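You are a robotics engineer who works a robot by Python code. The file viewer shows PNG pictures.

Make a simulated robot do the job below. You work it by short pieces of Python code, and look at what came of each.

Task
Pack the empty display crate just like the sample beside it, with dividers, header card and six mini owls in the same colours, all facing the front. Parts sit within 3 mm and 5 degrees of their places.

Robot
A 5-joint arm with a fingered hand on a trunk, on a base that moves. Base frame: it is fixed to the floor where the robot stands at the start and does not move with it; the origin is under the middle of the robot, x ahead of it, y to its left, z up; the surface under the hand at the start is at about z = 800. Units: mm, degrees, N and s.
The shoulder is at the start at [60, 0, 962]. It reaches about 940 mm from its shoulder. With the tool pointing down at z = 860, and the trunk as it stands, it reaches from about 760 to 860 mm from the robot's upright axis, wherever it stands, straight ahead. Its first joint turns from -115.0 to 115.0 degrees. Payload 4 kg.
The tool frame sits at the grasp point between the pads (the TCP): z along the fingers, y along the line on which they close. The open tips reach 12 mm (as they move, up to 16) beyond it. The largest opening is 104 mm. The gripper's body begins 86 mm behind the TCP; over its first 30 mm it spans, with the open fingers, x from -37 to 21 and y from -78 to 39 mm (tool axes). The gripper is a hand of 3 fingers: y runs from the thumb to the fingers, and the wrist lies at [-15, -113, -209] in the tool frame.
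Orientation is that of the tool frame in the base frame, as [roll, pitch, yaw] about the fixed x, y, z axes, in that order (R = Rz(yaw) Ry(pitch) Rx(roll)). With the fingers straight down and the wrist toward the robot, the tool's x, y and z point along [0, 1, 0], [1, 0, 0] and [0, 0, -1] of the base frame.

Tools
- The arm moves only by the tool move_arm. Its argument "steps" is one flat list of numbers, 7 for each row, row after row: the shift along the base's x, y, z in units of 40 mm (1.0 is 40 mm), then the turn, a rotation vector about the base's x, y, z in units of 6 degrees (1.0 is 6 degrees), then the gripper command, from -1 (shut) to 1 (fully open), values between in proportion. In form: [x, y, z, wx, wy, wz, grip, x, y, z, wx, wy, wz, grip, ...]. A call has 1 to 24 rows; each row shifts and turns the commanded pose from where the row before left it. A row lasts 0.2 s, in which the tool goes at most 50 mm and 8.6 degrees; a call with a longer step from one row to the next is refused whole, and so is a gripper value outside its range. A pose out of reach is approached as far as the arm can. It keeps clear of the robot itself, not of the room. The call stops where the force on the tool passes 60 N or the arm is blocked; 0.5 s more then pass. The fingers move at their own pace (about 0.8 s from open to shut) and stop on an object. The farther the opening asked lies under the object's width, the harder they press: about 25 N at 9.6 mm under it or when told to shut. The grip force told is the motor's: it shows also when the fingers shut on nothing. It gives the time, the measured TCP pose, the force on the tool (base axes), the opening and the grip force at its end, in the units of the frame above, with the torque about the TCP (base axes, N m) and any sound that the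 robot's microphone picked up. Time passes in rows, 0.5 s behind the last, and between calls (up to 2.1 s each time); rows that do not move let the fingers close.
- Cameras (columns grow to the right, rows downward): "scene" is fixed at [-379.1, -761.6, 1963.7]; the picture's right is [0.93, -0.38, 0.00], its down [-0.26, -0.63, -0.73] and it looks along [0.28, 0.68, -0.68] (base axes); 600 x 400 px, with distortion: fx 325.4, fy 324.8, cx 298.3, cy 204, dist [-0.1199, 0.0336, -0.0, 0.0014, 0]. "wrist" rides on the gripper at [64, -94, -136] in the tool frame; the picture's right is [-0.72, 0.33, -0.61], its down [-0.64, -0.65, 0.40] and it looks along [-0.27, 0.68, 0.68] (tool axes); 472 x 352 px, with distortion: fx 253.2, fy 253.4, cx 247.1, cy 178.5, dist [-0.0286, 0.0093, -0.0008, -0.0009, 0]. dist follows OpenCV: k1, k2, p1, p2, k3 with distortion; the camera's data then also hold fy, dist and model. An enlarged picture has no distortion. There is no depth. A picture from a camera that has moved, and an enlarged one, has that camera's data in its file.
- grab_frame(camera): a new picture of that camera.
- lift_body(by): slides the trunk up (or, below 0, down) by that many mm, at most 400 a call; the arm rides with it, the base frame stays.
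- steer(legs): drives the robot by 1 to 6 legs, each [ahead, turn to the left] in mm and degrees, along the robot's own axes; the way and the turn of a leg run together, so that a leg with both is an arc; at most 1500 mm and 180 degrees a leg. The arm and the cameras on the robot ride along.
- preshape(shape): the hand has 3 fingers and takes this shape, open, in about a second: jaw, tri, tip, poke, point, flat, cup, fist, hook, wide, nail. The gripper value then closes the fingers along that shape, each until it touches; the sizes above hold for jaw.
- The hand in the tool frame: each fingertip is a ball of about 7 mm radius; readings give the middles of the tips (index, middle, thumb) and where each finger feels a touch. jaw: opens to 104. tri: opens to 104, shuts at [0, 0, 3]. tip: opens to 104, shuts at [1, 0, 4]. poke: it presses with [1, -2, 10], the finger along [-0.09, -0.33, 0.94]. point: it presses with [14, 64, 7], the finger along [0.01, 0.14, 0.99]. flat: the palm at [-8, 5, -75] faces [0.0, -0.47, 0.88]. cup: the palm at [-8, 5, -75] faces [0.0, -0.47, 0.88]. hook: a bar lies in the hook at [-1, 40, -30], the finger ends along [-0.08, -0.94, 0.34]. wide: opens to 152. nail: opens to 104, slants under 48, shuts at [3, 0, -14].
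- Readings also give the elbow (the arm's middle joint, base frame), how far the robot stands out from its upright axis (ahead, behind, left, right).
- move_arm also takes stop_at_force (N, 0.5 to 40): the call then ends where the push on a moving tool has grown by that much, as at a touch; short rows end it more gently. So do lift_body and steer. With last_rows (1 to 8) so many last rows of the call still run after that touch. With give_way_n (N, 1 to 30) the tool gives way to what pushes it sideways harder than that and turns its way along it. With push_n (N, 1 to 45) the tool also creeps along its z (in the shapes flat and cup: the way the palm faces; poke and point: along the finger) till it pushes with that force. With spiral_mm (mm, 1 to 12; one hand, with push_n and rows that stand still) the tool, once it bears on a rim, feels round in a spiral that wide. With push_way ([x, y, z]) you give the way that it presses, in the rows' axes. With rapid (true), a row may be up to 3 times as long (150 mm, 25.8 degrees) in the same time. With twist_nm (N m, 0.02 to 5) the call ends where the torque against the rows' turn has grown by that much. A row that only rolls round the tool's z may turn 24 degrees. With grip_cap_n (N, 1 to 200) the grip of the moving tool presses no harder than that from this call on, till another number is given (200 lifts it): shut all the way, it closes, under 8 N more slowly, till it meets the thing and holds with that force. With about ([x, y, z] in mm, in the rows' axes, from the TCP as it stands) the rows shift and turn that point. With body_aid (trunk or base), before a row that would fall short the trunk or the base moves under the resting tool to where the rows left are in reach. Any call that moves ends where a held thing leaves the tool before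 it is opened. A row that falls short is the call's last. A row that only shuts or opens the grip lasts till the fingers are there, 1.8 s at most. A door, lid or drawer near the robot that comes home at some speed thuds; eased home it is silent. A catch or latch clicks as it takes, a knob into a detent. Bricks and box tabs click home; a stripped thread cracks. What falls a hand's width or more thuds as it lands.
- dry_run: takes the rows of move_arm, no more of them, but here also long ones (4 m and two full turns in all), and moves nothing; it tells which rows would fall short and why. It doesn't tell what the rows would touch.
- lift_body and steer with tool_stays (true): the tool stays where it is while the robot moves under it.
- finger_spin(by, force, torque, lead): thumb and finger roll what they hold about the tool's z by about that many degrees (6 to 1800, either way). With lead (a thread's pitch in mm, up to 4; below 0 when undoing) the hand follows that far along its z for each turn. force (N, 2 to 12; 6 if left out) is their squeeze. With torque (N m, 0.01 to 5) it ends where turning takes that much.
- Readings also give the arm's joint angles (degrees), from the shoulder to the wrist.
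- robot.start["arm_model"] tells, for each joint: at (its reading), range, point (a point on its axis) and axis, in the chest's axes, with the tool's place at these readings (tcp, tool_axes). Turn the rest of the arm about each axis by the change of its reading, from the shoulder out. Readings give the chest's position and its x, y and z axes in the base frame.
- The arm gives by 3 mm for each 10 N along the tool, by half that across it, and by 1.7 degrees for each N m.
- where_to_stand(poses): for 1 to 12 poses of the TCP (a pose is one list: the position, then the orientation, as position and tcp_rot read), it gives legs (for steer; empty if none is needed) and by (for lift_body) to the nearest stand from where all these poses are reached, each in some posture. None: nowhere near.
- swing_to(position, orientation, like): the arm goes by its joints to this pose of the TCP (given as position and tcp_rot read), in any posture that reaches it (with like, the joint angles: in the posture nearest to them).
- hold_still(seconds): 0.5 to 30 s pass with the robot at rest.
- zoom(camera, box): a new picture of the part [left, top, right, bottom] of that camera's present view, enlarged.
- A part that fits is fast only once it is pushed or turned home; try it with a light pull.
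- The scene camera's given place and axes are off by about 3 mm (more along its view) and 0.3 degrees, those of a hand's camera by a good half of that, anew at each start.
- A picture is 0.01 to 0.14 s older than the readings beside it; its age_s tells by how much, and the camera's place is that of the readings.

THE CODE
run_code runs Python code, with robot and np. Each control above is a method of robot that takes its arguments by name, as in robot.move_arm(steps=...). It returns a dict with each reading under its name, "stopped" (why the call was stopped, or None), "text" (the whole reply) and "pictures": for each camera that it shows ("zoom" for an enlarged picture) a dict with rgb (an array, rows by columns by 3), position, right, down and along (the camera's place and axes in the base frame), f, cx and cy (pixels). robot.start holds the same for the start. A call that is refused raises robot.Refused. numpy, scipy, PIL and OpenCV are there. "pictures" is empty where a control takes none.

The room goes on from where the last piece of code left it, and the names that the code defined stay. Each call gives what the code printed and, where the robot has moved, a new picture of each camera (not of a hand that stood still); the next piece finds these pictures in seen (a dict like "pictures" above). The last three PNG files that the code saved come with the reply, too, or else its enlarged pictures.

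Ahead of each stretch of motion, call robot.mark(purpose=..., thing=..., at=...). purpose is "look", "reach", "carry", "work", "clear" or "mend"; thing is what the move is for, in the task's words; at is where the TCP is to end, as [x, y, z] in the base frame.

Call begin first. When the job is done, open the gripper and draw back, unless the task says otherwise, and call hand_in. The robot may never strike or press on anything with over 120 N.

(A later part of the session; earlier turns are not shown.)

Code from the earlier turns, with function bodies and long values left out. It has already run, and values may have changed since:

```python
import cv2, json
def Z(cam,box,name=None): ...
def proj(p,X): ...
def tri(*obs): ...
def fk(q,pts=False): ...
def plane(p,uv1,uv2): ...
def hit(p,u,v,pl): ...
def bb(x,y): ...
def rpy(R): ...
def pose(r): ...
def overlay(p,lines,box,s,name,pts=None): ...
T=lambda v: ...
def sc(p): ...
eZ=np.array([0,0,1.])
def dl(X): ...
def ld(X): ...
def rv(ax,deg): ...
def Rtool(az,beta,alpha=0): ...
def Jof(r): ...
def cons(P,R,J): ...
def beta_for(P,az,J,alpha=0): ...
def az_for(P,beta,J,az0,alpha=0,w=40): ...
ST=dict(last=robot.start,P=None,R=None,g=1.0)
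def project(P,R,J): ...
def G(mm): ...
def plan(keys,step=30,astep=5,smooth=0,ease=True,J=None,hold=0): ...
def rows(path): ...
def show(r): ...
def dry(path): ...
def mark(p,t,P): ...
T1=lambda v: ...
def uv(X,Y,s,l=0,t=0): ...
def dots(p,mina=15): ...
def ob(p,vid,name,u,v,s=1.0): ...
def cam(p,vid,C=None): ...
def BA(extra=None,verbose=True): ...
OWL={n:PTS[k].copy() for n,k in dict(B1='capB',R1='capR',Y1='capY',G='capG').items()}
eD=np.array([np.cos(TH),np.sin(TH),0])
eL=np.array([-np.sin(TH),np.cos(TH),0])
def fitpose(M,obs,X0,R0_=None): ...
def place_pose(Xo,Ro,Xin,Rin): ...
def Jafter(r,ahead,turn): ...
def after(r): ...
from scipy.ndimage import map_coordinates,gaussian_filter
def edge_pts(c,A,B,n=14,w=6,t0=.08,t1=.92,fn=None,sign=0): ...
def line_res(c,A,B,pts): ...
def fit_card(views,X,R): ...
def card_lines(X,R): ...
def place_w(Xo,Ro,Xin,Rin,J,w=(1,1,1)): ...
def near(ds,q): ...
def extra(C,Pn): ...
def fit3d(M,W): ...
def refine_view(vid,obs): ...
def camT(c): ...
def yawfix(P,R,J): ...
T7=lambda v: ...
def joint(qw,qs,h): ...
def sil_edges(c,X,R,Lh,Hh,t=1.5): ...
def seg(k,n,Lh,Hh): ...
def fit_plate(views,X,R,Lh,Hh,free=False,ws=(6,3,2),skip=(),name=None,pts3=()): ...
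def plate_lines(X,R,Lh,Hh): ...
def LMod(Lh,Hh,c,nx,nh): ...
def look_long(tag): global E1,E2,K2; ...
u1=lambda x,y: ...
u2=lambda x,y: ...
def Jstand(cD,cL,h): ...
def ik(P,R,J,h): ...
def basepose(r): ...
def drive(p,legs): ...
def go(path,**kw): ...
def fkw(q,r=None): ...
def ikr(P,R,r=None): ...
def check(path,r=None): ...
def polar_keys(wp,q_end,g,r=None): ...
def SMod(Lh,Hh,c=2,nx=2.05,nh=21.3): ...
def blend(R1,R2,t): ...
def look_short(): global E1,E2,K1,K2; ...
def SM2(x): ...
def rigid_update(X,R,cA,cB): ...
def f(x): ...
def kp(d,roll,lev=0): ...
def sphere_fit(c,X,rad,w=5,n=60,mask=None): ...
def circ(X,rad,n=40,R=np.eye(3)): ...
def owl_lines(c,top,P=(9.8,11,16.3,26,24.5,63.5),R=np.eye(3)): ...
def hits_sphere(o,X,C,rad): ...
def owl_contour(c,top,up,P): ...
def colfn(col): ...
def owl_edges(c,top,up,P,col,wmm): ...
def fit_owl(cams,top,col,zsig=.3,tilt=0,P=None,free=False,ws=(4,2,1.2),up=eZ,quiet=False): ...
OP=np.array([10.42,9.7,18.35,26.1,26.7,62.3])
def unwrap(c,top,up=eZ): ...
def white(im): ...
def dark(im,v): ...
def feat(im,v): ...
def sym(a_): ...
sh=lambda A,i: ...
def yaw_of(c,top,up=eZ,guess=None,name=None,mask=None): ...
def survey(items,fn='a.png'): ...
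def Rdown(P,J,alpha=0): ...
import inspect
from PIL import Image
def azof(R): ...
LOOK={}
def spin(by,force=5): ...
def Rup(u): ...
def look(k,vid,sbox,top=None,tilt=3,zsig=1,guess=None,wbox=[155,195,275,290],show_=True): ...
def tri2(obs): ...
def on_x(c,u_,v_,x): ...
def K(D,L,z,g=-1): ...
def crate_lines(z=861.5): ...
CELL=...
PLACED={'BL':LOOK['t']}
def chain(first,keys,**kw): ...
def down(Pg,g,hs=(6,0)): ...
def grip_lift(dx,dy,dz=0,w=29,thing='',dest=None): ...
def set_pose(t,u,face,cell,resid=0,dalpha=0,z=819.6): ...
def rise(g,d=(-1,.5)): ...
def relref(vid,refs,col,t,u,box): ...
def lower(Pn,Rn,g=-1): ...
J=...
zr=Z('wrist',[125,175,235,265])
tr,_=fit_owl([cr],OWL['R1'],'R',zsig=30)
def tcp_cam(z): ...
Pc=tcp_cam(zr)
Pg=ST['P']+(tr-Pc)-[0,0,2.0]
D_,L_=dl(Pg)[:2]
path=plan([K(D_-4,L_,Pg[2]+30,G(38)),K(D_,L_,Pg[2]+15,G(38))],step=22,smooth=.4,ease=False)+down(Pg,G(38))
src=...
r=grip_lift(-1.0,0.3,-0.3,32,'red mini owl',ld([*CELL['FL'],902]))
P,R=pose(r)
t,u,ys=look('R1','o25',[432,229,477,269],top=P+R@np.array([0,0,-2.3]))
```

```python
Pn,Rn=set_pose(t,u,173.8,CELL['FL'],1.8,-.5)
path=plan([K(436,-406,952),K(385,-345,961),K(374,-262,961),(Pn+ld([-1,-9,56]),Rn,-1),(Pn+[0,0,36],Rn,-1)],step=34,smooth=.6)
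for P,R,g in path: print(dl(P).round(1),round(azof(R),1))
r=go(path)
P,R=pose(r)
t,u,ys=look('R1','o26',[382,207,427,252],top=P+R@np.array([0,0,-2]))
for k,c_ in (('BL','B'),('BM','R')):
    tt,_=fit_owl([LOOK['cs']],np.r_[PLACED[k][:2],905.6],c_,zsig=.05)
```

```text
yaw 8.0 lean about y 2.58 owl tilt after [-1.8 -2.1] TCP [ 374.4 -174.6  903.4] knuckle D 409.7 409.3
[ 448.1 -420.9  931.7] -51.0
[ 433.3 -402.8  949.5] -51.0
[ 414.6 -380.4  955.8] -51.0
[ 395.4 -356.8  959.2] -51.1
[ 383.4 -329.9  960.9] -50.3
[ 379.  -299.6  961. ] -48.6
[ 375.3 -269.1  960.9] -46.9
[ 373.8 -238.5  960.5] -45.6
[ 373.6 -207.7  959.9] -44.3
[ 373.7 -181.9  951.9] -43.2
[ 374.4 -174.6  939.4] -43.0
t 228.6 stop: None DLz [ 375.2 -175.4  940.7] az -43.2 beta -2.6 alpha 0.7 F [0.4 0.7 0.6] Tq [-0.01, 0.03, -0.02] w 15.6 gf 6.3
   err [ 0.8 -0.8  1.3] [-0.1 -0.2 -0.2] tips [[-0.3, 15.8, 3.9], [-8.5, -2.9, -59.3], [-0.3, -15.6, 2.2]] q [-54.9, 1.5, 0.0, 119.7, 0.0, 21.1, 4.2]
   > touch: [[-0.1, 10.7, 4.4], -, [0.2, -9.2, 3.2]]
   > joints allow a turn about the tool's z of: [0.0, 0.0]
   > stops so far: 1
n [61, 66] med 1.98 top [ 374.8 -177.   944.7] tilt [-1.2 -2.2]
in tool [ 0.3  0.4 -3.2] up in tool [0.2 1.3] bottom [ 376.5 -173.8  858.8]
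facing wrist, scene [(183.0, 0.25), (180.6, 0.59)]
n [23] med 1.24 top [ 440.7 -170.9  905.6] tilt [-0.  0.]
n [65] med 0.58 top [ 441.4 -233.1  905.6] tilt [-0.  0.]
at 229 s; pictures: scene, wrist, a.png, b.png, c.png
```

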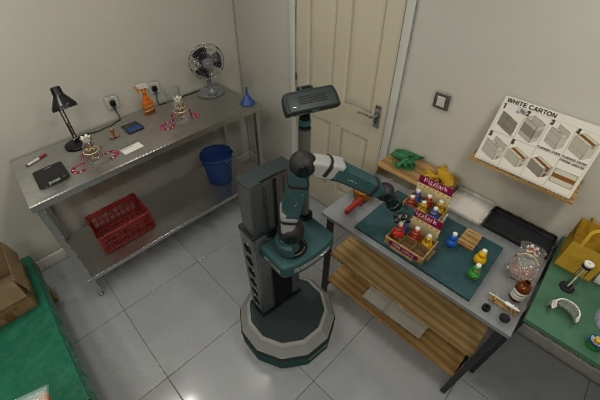

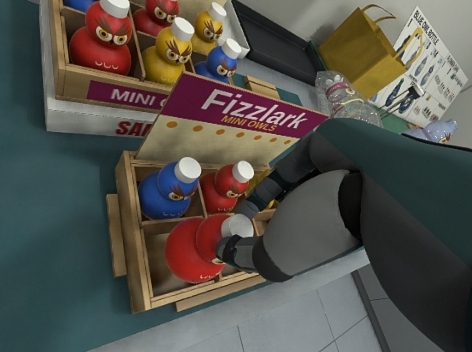

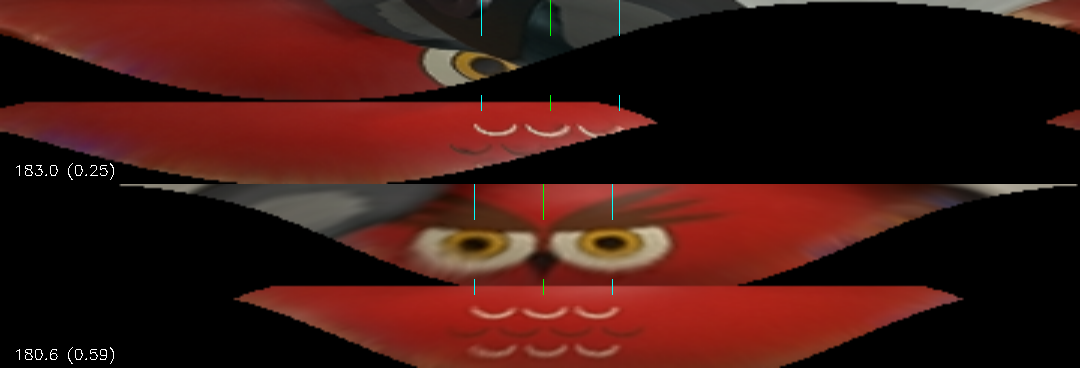

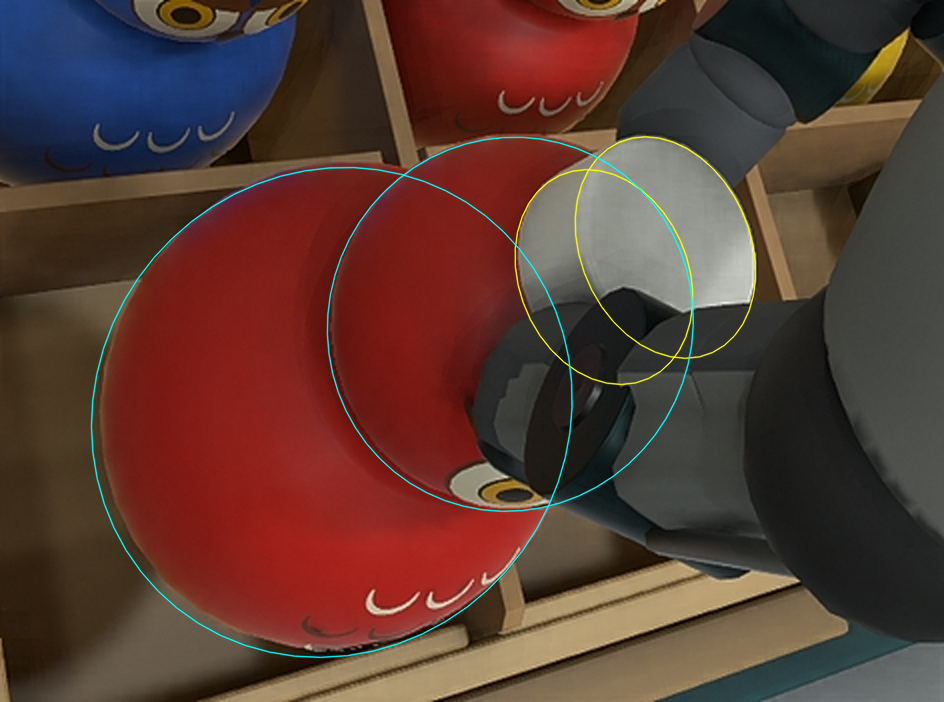

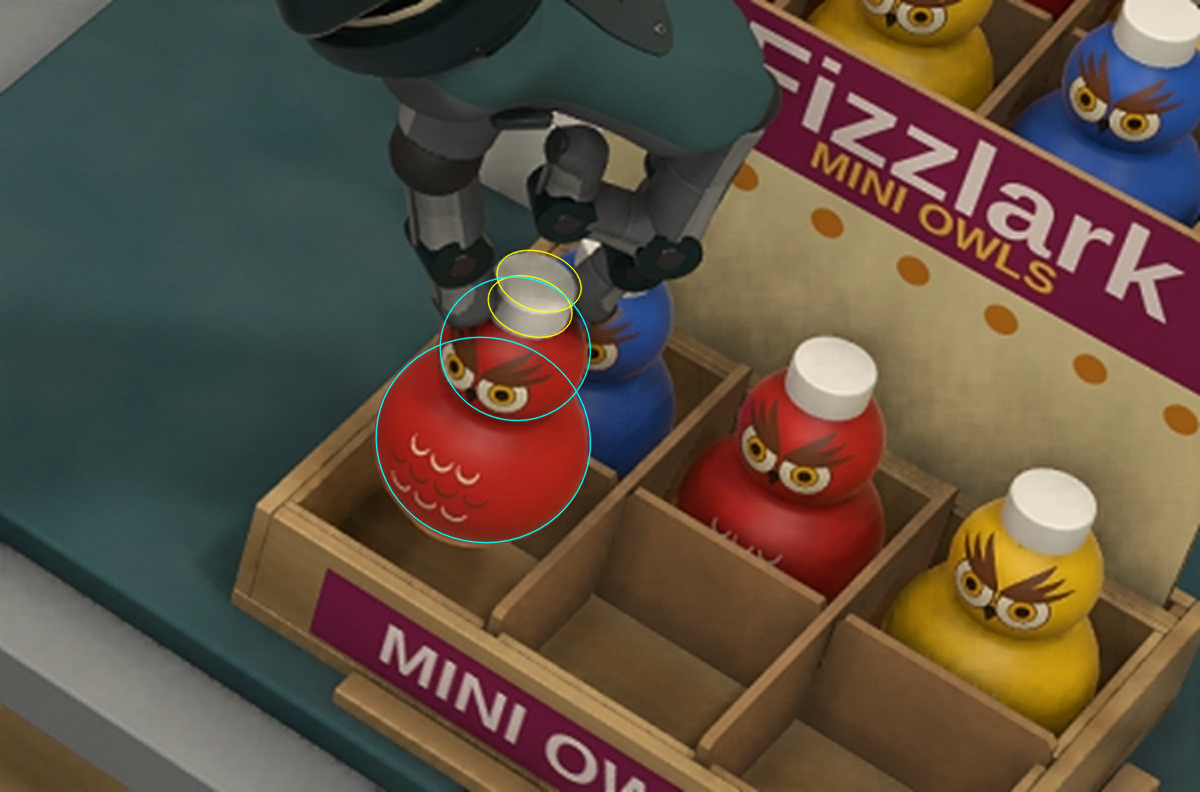

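```python
PLACED['BM']=ld([441.0,-233.2,905.6]);PLACED['BL']=ld([440.8,-171.0,905.6])
PLACED['BR'],_=fit_owl([LOOK['cs']],ld([440.3,-295,905.6]),'Y',zsig=.05);print(yaw_of(LOOK['cs'],PLACED['BR'])[:2])
b,off=relref('o26',[('BL','B'),('BM','R')],'R',t,u,[130,140,270,235])
tw,uw=fit_owl([LOOK['cw']],t,'R',zsig=30,tilt=5,up=u,ws=(4,2,1.2,1.2));print(dl(tw-86*uw-off),yaw_of(LOOK['cw'],tw,uw)[:2],ST['R'].T@(tw-tcp_cam(Z('wrist',[155,195,275,290]))))
zw=Z('wrist',[100,140,320,320]);c2=cam(zw,'o26');c2['position']=np.array(c2['position'])-off
overlay(c2,crate_lines()+owl_lines(c2,tw-off,OP,Rup(uw)),[0,0,zw['rgb'].shape[1],zw['rgb'].shape[0]],3,'b.png')
```

```text
n [62] med 0.39 top [ 439.1 -295.7  905.6] tilt [0. 0.]
(np.float64(181.62078204513247), np.float64(0.6984926341067942))
offset BL [ 1.3 -2.  -0.4]
offset BM [ 1.5 -2.6 -0.6]
wrist only [ 377.5 -175.3  859.2] corrected [ 376.1 -173.   859.7]
scene only [ 374.5 -174.4  859.7]
n [58] med 0.87 top [ 374.8 -176.9  944.9] tilt [-1.8 -1.1]
[ 376.1 -173.   859.5] (np.float64(181.868531038868), np.float64(0.362560224483144)) [ 0.3  0.3 -3.4]
at 229 s; pictures: b.png
```

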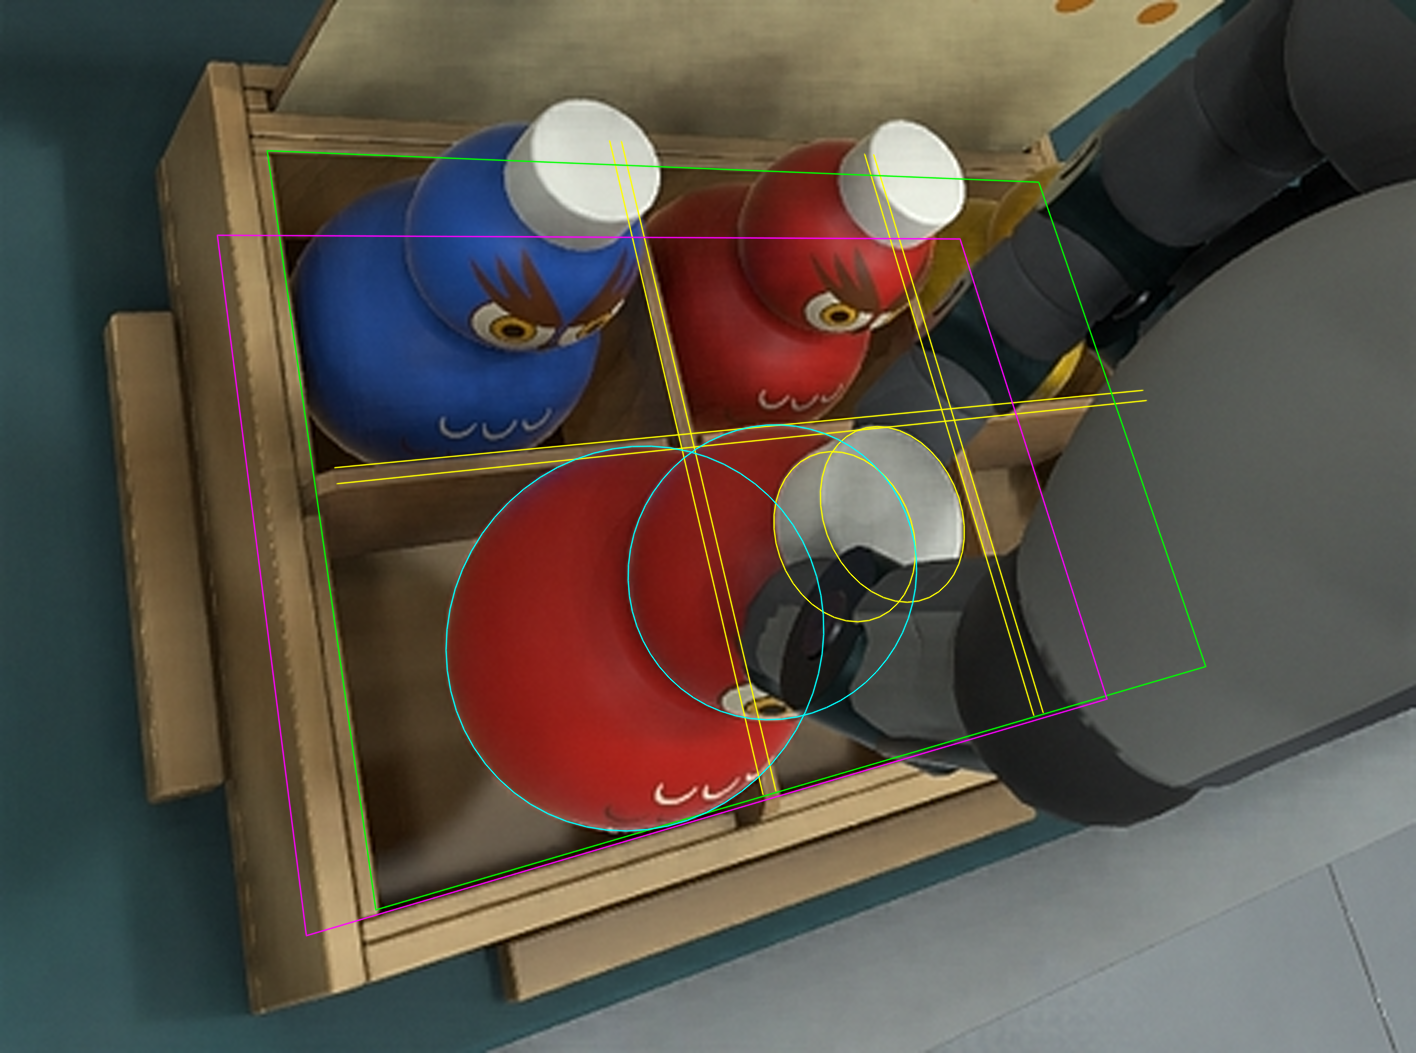

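```python
b=ld([376.0,-173.7,858.2])
Pn=ST['P']+ld([378.9,-171.8,819.5])-b;Rn=project(Pn,ST['R'],J);print(dl(Pn))
def lower(Pn,Rn,g=-1):
    h0=ST['P'][2]-Pn[2]
    hs=[h0-3,h0-9]+[h for h in (h0-15,h0-21,h0-27) if h>8]+[6,3,1.5,0]
    path=[(Pn+[0,0,h],project(Pn+[0,0,h],Rn,J),g) for h in hs]
    r=go(path,stop_at_force=3)
    if r.get('short'):
        import re
        m=re.search(r'row (\d+)',r['stopped'] or '');i=int(m.group(1))-1 if m else len(hs)-1
        h=hs[i]+.8 if i==len(hs)-1 else (hs[i]+hs[max(i-1,0)])/2+.5
        print('stopped near h',h);ST['P']=Pn+[0,0,h];ST['R']=project(ST['P'],Rn,J)
    return r
r=lower(Pn,Rn)
t,u,ys=look('R1','o27',[382,210,427,255],top=ld([376,-174,905.6]))
fit_owl([LOOK['cs']],np.r_[t[:2],905.9],'R',zsig=.05,tilt=4,up=u)
```

```text
[ 377.3 -172.7  900.7]
t 231.3 stop: stopped in row 9: the force on the tool changed by as much as was asked; the commanded pose now lies on the row's line, as far along as the tool got DLz [ 377.  -172.9  903.2] az -42.9 beta -2.9 alpha 0.5 F [-0.  -0.1  1.6] Tq [0.0, 0.01, -0.02] w 15.6 gf 5.7
   err [-0.3 -0.2  2.5] [ 0.1 -0.1 -0. ] tips [[-0.3, 15.8, 3.9], [-8.5, -2.9, -59.3], [-0.3, -15.6, 2.2]] q [-55.5, 4.8, 0.0, 122.8, 0.0, 14.8, 4.7]
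   > touch: [[-0.2, 11.4, 3.9], -, [0.4, -9.0, 3.4]]
   > joints allow a turn about the tool's z of: [0.0, 0.0]
   > stops so far: 1
   > stopped in row 9: the force on the tool changed by as much as was asked; the commanded pose now lies on the row's line, as far along as the tool got
stopped near h 0.8
n [52, 55] med 0.82 top [ 377.  -173.   906.6] tilt [-1.1 -1.8]
in tool [ 0.3  0.3 -3. ] up in tool [0.8 0.9] bottom [ 378.6 -170.3  820.6]
facing wrist, scene [(181.8, 0.31), (180.6, 0.69)]
n [55] med 0.5 top [ 377.4 -172.7  905.9] tilt [-1.  -1.7]
at 231 s; pictures: scene, wrist, a.png, b.png, c.png
```

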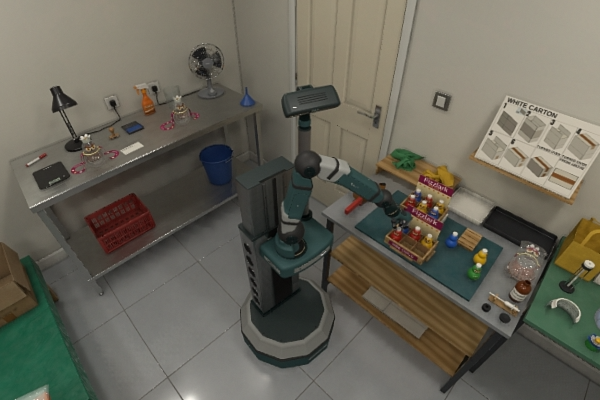

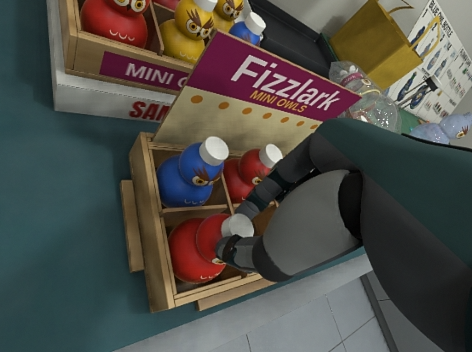

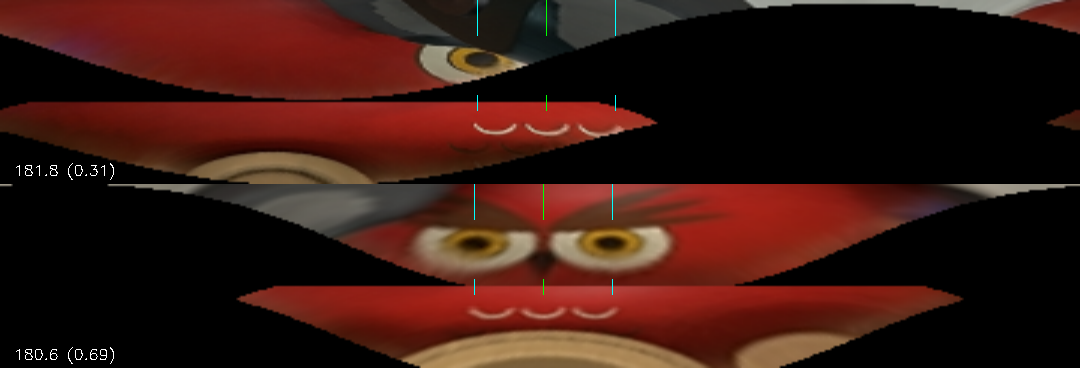

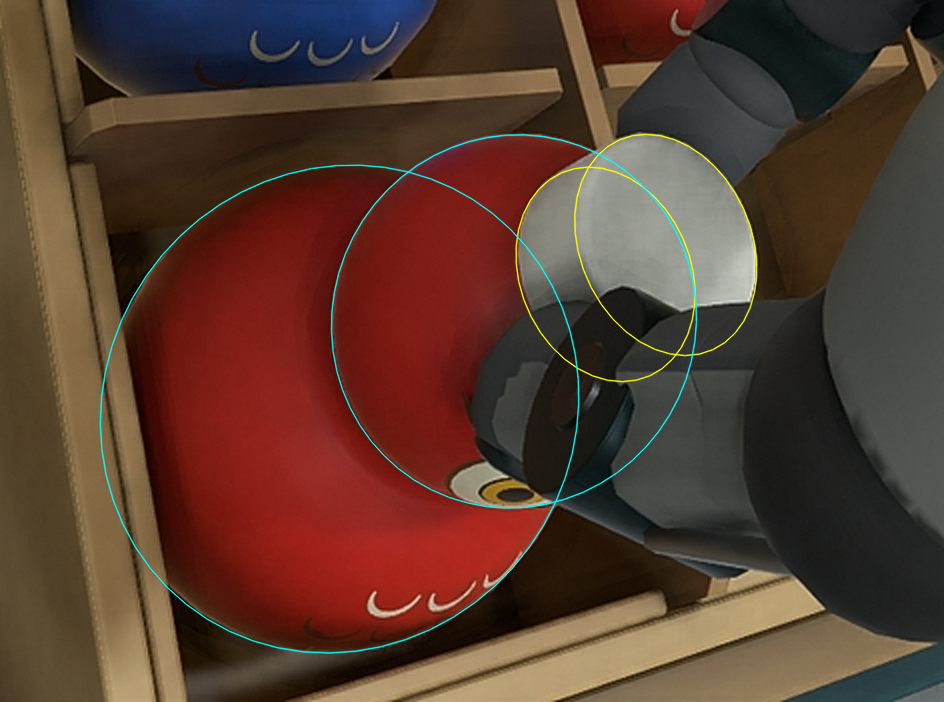

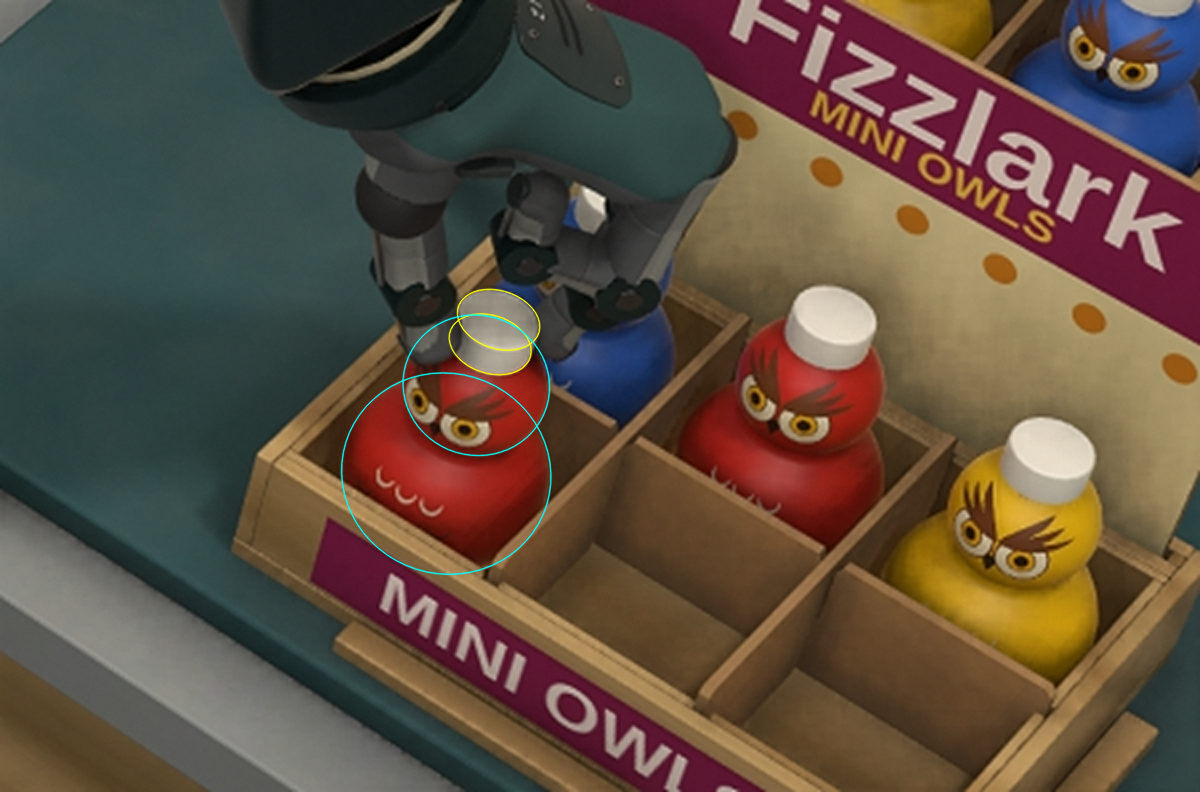

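```python
mark('clear','red mini owl',ld([378,-180,940]))
r=go([(ST['P'],ST['R'],G(32))])
t,u,ys=look('R1','o28',[382,210,427,255],top=ld([378.8,-170.5,905.6]),show_=False)
PLACED['FL'],_=fit_owl([LOOK['cs']],np.r_[t[:2],905.6],'R',zsig=.05)
```

```text
t 232.6 stop: None DLz [ 377.  -173.   902.7] az -42.9 beta -2.9 alpha 0.5 F [-0.4 -0.  -0.2] Tq [0.02, -0.02, 0.03] w 32.3 gf 0.0
   err [-0.2 -0.3  1.2] [ 0.1 -0.1 -0. ] tips [[0.2, 23.8, 4.2], [-9.3, -4.4, -48.8], [-0.1, -24.2, 2.7]] q [-55.5, 4.8, 0.0, 122.8, 0.0, 14.8, 4.7]
   > mean force: [0.02, 0.08, 0.55]
   > joints allow a turn about the tool's z of: [0.0, 0.0]
   > stops so far: 1
n [59, 57] med 0.91 top [ 379.1 -169.8  906.1] tilt [0.  0.1]
in tool [ 4.2 -0.5 -2.7] up in tool [3.  0.5] bottom [ 379.  -169.9  820.1]
facing wrist, scene [(193.4, 0.18), (182.1, 0.73)]
n [58] med 0.51 top [ 379.3 -169.5  905.6] tilt [-0.  0.]
at 233 s; pictures: scene, wrist, a.png
```

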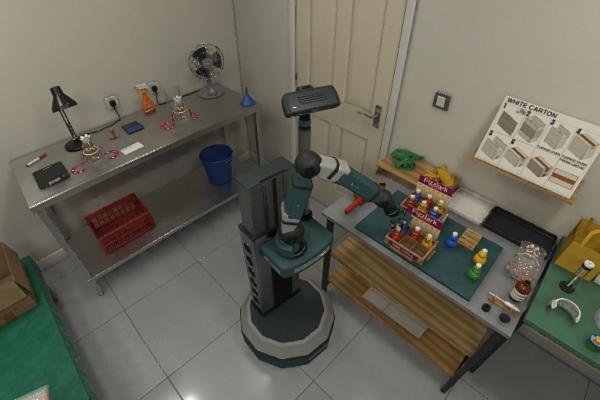

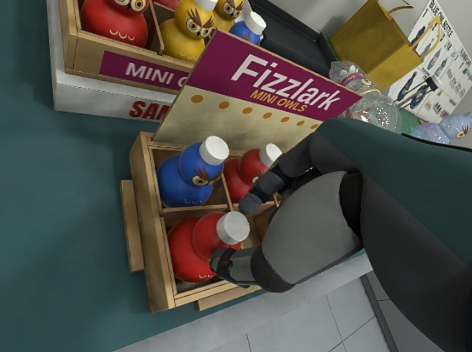

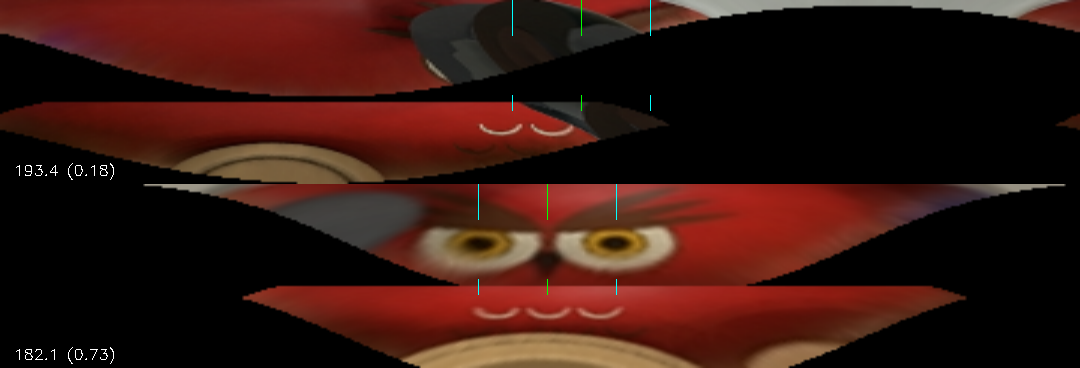

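```python
def edge_fit(c,A,B,nrm,w=2.5,sign=None,n=25):
    "offset (mm along nrm) of the strongest edge near the 3-D segment A-B"
    g_=gaussian_filter(c['rgb'].astype(float).sum(2),.6);s=np.arange(-w,w+.01,.05);prof=[]
    for a in np.linspace(0,1,n):
        X=A+(B-A)*a+s[:,None]*nrm;q=proj(c,X);prof.append(map_coordinates(g_,[q[:,1],q[:,0]],order=1))
    p=np.median(prof,0);return s,p
import matplotlib
```

```text
Traceback (most recent call last):
  File "code145", line 7, in <module>
    import matplotlib
ModuleNotFoundError: No module named 'matplotlib'
at 233 s; pictures: none, as the robot has not moved
```

```python
def rect(c,z,D0,D1,L0,L1,s=10,marks=(),grid=5):
    Ds=np.arange(D1,D0,-1/s);Ls=np.arange(L0,L1,-1/s);LL,DD=np.meshgrid(Ls,Ds)
    X=DD.reshape(-1,1)*eD+LL.reshape(-1,1)*eL+z*eZ;q=proj(c,X).astype(np.float32)
    im=cv2.remap(c['rgb'],q[:,0].reshape(DD.shape),q[:,1].reshape(DD.shape),cv2.INTER_CUBIC)
    im=np.clip((im/255.)**.7*255,0,255).astype(np.uint8)
    for L in np.arange(np.floor(L0/grid)*grid,L1,-grid):
        x=int(round((L0-L)*s));cv2.line(im,(x,0),(x,8),(255,255,0),1)
        if L%10==0: cv2.putText(im,str(int(L)),(x-18,22),0,.4,(255,255,0),1)
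    for D in np.arange(np.floor(D1/grid)*grid,D0,-grid):
        y=int(round((D1-D)*s));cv2.line(im,(0,y),(8,y),(255,255,0),1)
        if D%10==0: cv2.putText(im,str(int(D)),(10,y+4),0,.4,(255,255,0),1)
    for D,L,rr in marks:
        cv2.circle(im,(int((L0-L)*s*16),int((D1-D)*s*16)),int(rr*s*16),(0,255,255),1,cv2.LINE_AA,4)
    return im
zw=Z('wrist',[135,180,285,315]);c2=cam(zw,'o28')
tw,_=fit_owl([LOOK['cw']],PLACED['FL'],'R',zsig=30);off=tw-PLACED['FL'];print(dl(off))
c2['position']=np.array(c2['position'])-off
mk=[(*dl(PLACED['FL'])[:2],26.7)]
Image.fromarray(rect(c2,852.1,338,420,-128,-212,marks=mk)).save('a.png')
Image.fromarray(rect(c2,861.5,338,420,-128,-212,marks=mk)).save('b.png')
zs=Z('scene',[382,228,420,258]);cs=cam(zs,'s')
Image.fromarray(np.hstack([rect(cs,z_,338,420,-128,-212,marks=mk) for z_ in (852.1,861.5)])).save('c.png')
```

```text
n [61] med 0.59 top [ 379.2 -170.3  905.5] tilt [ 0. -0.]
[-0.  -0.8 -0.1]
at 233 s; pictures: a.png, b.png, c.png
```

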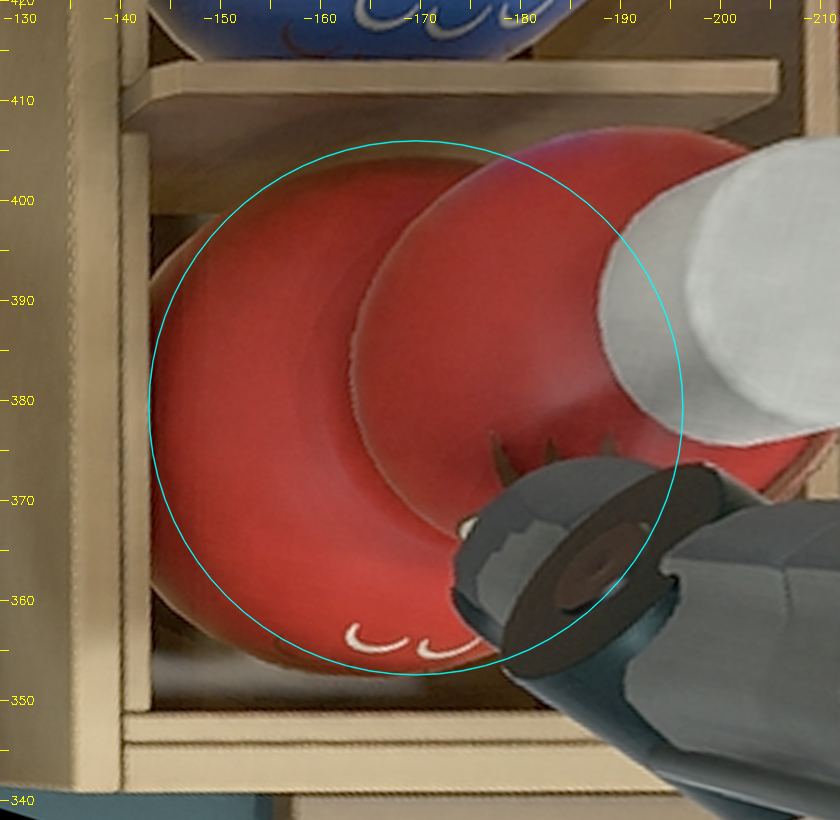

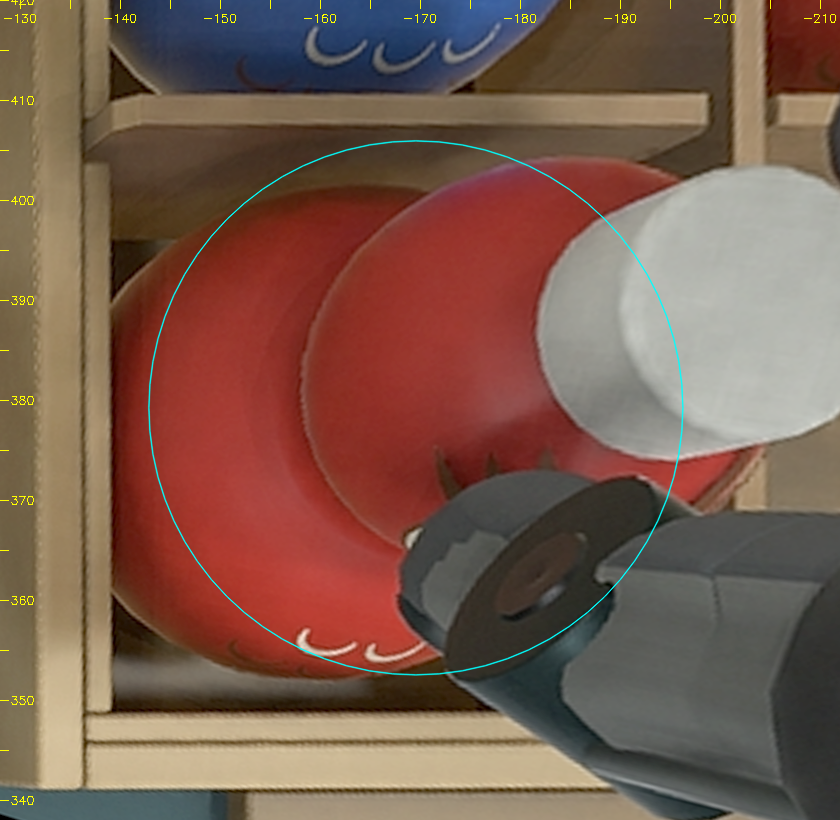

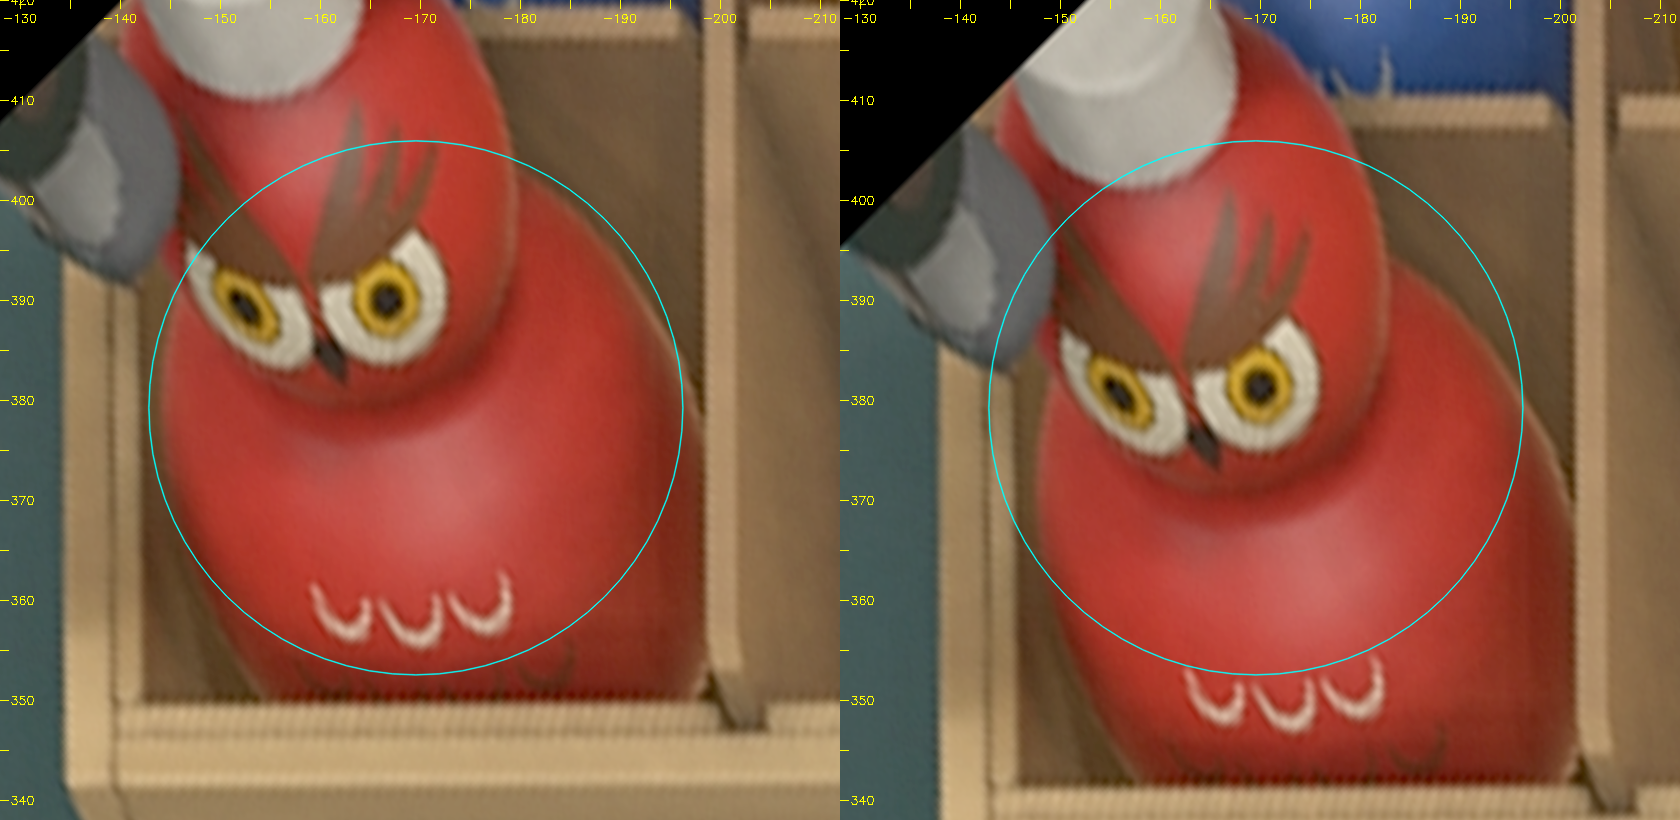

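```python
CELL={'BL':(439.9,-172.0),'BM':(439.9,-233.5),'BR':(439.9,-295.0),'FL':(378.4,-172.0),'FM':(378.4,-233.5),'FR':(378.4,-295.0)}
Pn=ST['P']+ST['R']@np.array([4.0,0,-0.3]);Rn=project(Pn,ST['R'],J)
mark('mend','red mini owl',Pn+ld([-.9,-2.4,0]))
r=go([(Pn,Rn,G(32)),(Pn,Rn,G(32)),(Pn,Rn,-1),(Pn,Rn,-1)],grip_cap_n=6)
t,u,ys=look('R1','o29',[382,210,427,255],top=PLACED['FL'])
ts,us=fit_owl([LOOK['cs']],np.r_[t[:2],905.7],'R',zsig=.05,tilt=4,up=u);print(dl(ts-86*us))
```

```text
t 234.8 stop: None DLz [ 380.9 -169.2  902.8] az -42.8 beta -3.2 alpha 0.3 F [-0.2 -0.  -0.2] Tq [0.0, 0.02, 0.01] w 14.5 gf 6.1
   err [0.9 0.6 0.8] [ 0.3 -0.  -0.1] tips [[-1.2, 15.3, 3.8], [-8.0, -2.9, -53.4], [0.5, -16.5, 2.8]] q [-55.9, 4.9, 0.0, 122.6, 0.0, 14.9, 5.0]
   > mean force: [0.07, 0.0, 0.28]
   > touch: [[0.0, 9.9, 3.6], -, [-0.2, -10.1, 3.1]]
   > joints allow a turn about the tool's z of: [0.0, 0.0]
   > stops so far: 1
n [55, 59] med 0.84 top [ 379.4 -170.2  906. ] tilt [ 0.3 -0.3]
in tool [-0.4  0.2 -3.3] up in tool [3.2 0.7] bottom [ 379.  -169.8  820. ]
facing wrist, scene [(184.2, 0.32), (183.0, 0.68)]
n [59] med 0.5 top [ 379.3 -170.   905.7] tilt [ 0.  -0.3]
[ 379.3 -169.5  819.7]
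at 235 s; pictures: scene, wrist, a.png, b.png, c.png
```

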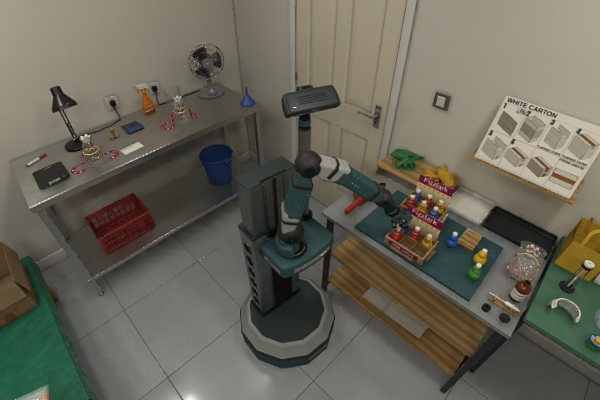

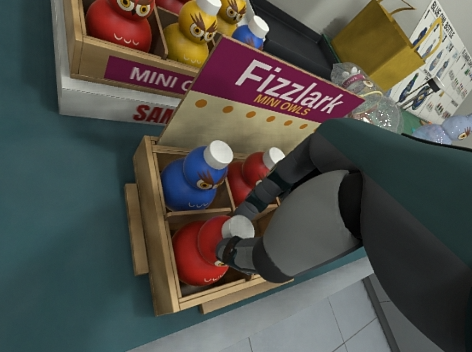

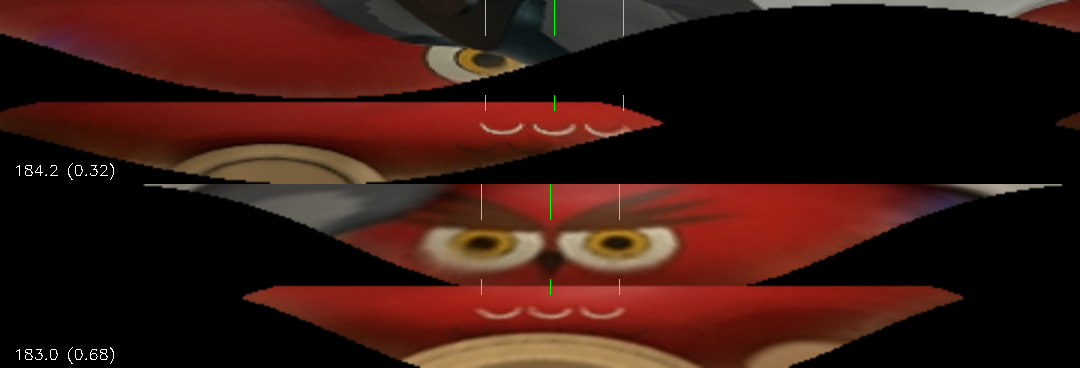

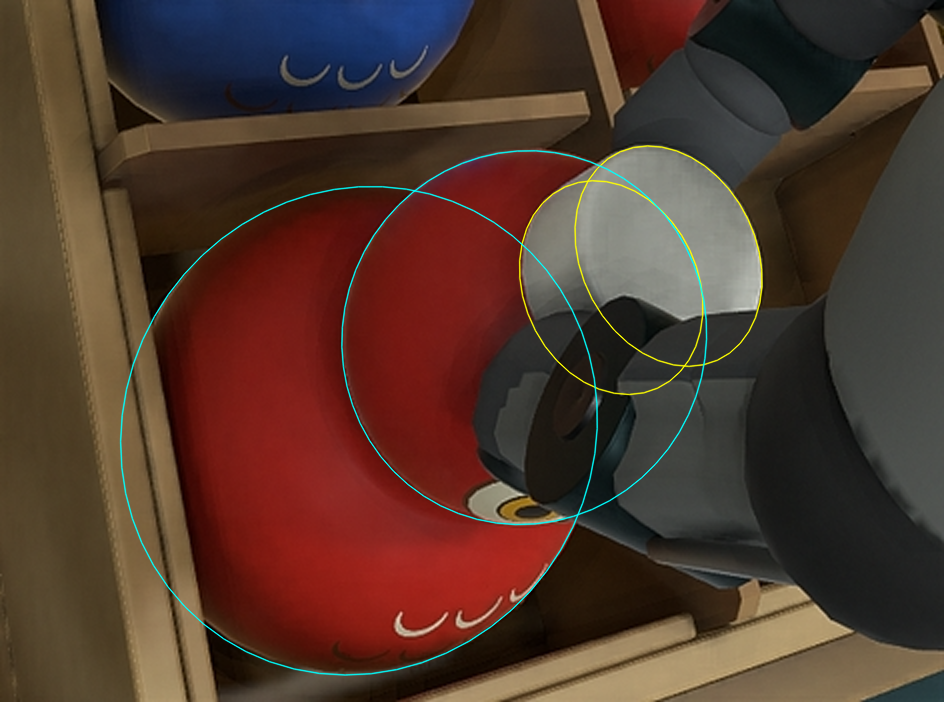

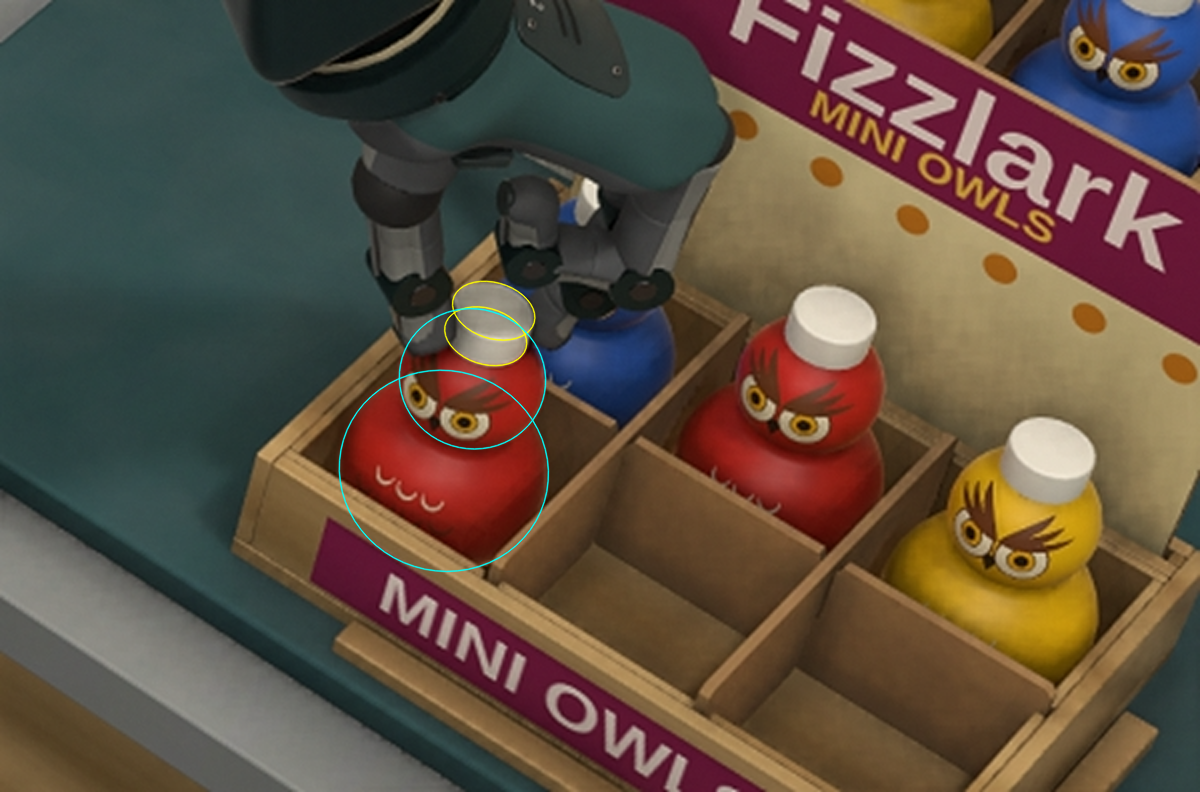

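```python
tt=ld([379.3,-169.55,819.6])+86*us
Pn,Rn=set_pose(tt,us,183.5,(378.4-.5,-172.0-.7),0.2,0,z=819.6)
A=ST['P']+[0,0,3.5]
r=go([(A,project(A,ST['R'],J),-1),(Pn+[0,0,4],project(Pn+[0,0,4],Rn,J),-1)])
t,u,ys=look('R1','o30',[382,210,427,255],top=ld([376,-175,909.6]),show_=False)
b,off=relref('o30',[('BL','B'),('BM','R')],'R',t,u,[140,125,300,235])
```

```text
yaw -3.3 lean about y 1.84 owl tilt after [-1.3 -1.6] TCP [ 376.6 -174.8  902. ] knuckle D 409.3 409.8
t 235.6 stop: None DLz [ 376.9 -174.6  909.7] az -46.1 beta -4.8 alpha 0.5 F [ 0.2  0.7 -0.5] Tq [-0.03, 0.03, 0.01] w 14.1 gf 5.6
   err [0.3 0.2 3.7] [-0.  -0.  -0.1] tips [[-1.2, 15.3, 3.8], [-8.0, -1.8, -58.8], [0.5, -16.5, 2.8]] q [-55.1, 4.3, 0.0, 122.5, 0.0, 15.4, 8.0]
   > touch: [[-0.5, 10.3, 4.2], -, [0.3, -10.3, 4.0]]
   > joints allow a turn about the tool's z of: [0.0, 0.0]
   > stops so far: 1
n [57, 53] med 1.63 top [ 376.9 -175.7  912. ] tilt [-0.5 -2.1]
in tool [-0.1 -0.  -2.6] up in tool [3.  1.6] bottom [ 377.7 -172.6  826. ]
facing wrist, scene [(180.9, 0.31), (179.4, 0.58)]
offset BL [ 0.9 -1.6 -0.4]
offset BM [ 1.9 -3.4 -1.7]
wrist only [ 378.  -173.7  825.5] corrected [ 376.6 -171.2  826.5]
scene only [ 376.7 -173.   826.5]
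at 236 s; pictures: scene, wrist, a.png
```

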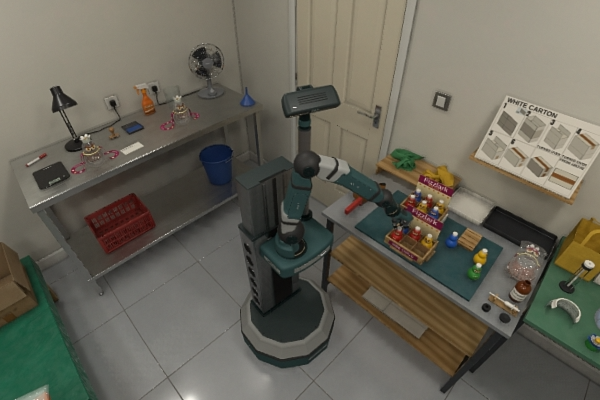

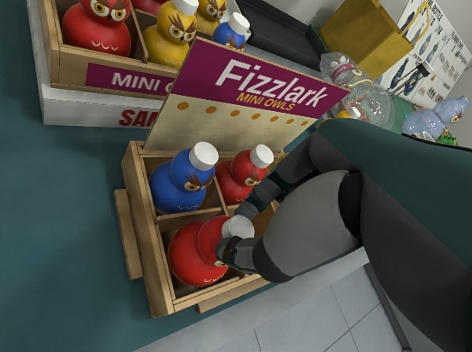

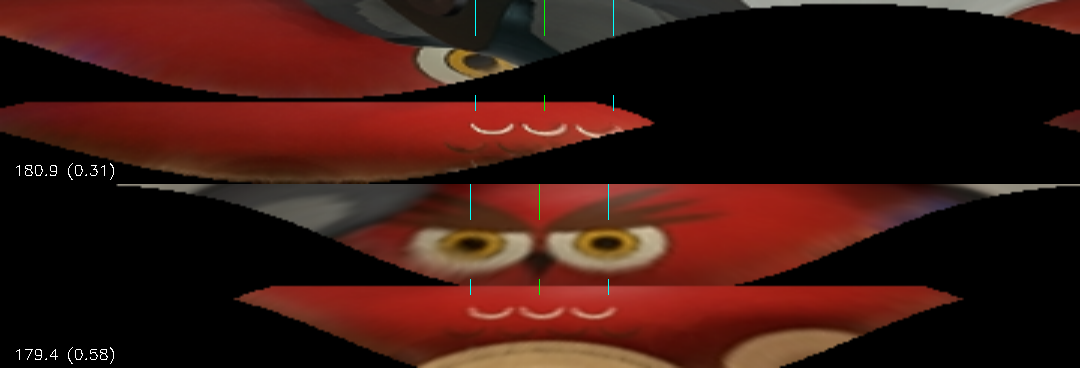

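```python
P0=ST['P'].copy()+ld([.4,0,0])
r=go([(P0+[0,0,h],project(P0+[0,0,h],Rn,J),-1) for h in (-2.5,-4.3,-5.6)],stop_at_force=3)
ST['P']=P0+[0,0,-5.6+(.8 if r.get('short') else 0)];ST['R']=project(ST['P'],Rn,J)
ts,us=fit_owl([cam(Z('scene',[382,210,427,255]),'s')],ld([377,-175,905.9]),'R',zsig=.05,tilt=4,up=u);print(dl(ts-86*us))
if r.get('short') or r['wrist_force'][2]>.5:
    mark('clear','red mini owl',ld([378,-180,940]))
    r=go([(ST['P'],ST['R'],G(32))])
t,u,ys=look('R1','o31',[382,210,427,255],top=ld([378.4,-172,905.6]),show_=False)
PLACED['FL'],_=fit_owl([LOOK['cs']],np.r_[t[:2],905.6],'R',zsig=.05)
```

```text
t 236.5 stop: None DLz [ 377.6 -175.4  903. ] az -46.1 beta -4.8 alpha 0.5 F [ 0.  -0.2  0.4] Tq [0.0, 0.02, 0.03] w 14.1 gf 6.1
   err [ 0.6 -0.6  2.6] [-0.  -0.  -0.1] tips [[-1.2, 15.3, 3.8], [-8.0, -1.8, -58.8], [0.5, -16.5, 2.8]] q [-54.9, 4.9, 0.0, 122.8, 0.0, 14.5, 7.9]
   > touch: [[-0.3, 9.8, 3.8], -, [0.4, -10.9, 2.5]]
   > joints allow a turn about the tool's z of: [0.0, 0.0]
   > stops so far: 1
n [52] med 0.49 top [ 376.  -176.2  905.9] tilt [-0.5 -1.3]
[ 376.8 -174.3  819.9]
n [62, 51] med 0.68 top [ 375.9 -176.3  906.1] tilt [-0.6 -1.2]
in tool [ 0.1 -0.3 -3.3] up in tool [3.5 1. ] bottom [ 376.8 -174.5  820.1]
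facing wrist, scene [(180.6, 0.38), (179.5, 0.73)]
n [44] med 0.88 top [ 376.2 -175.8  905.6] tilt [ 0. -0.]
at 236 s; pictures: scene, wrist, a.png
```

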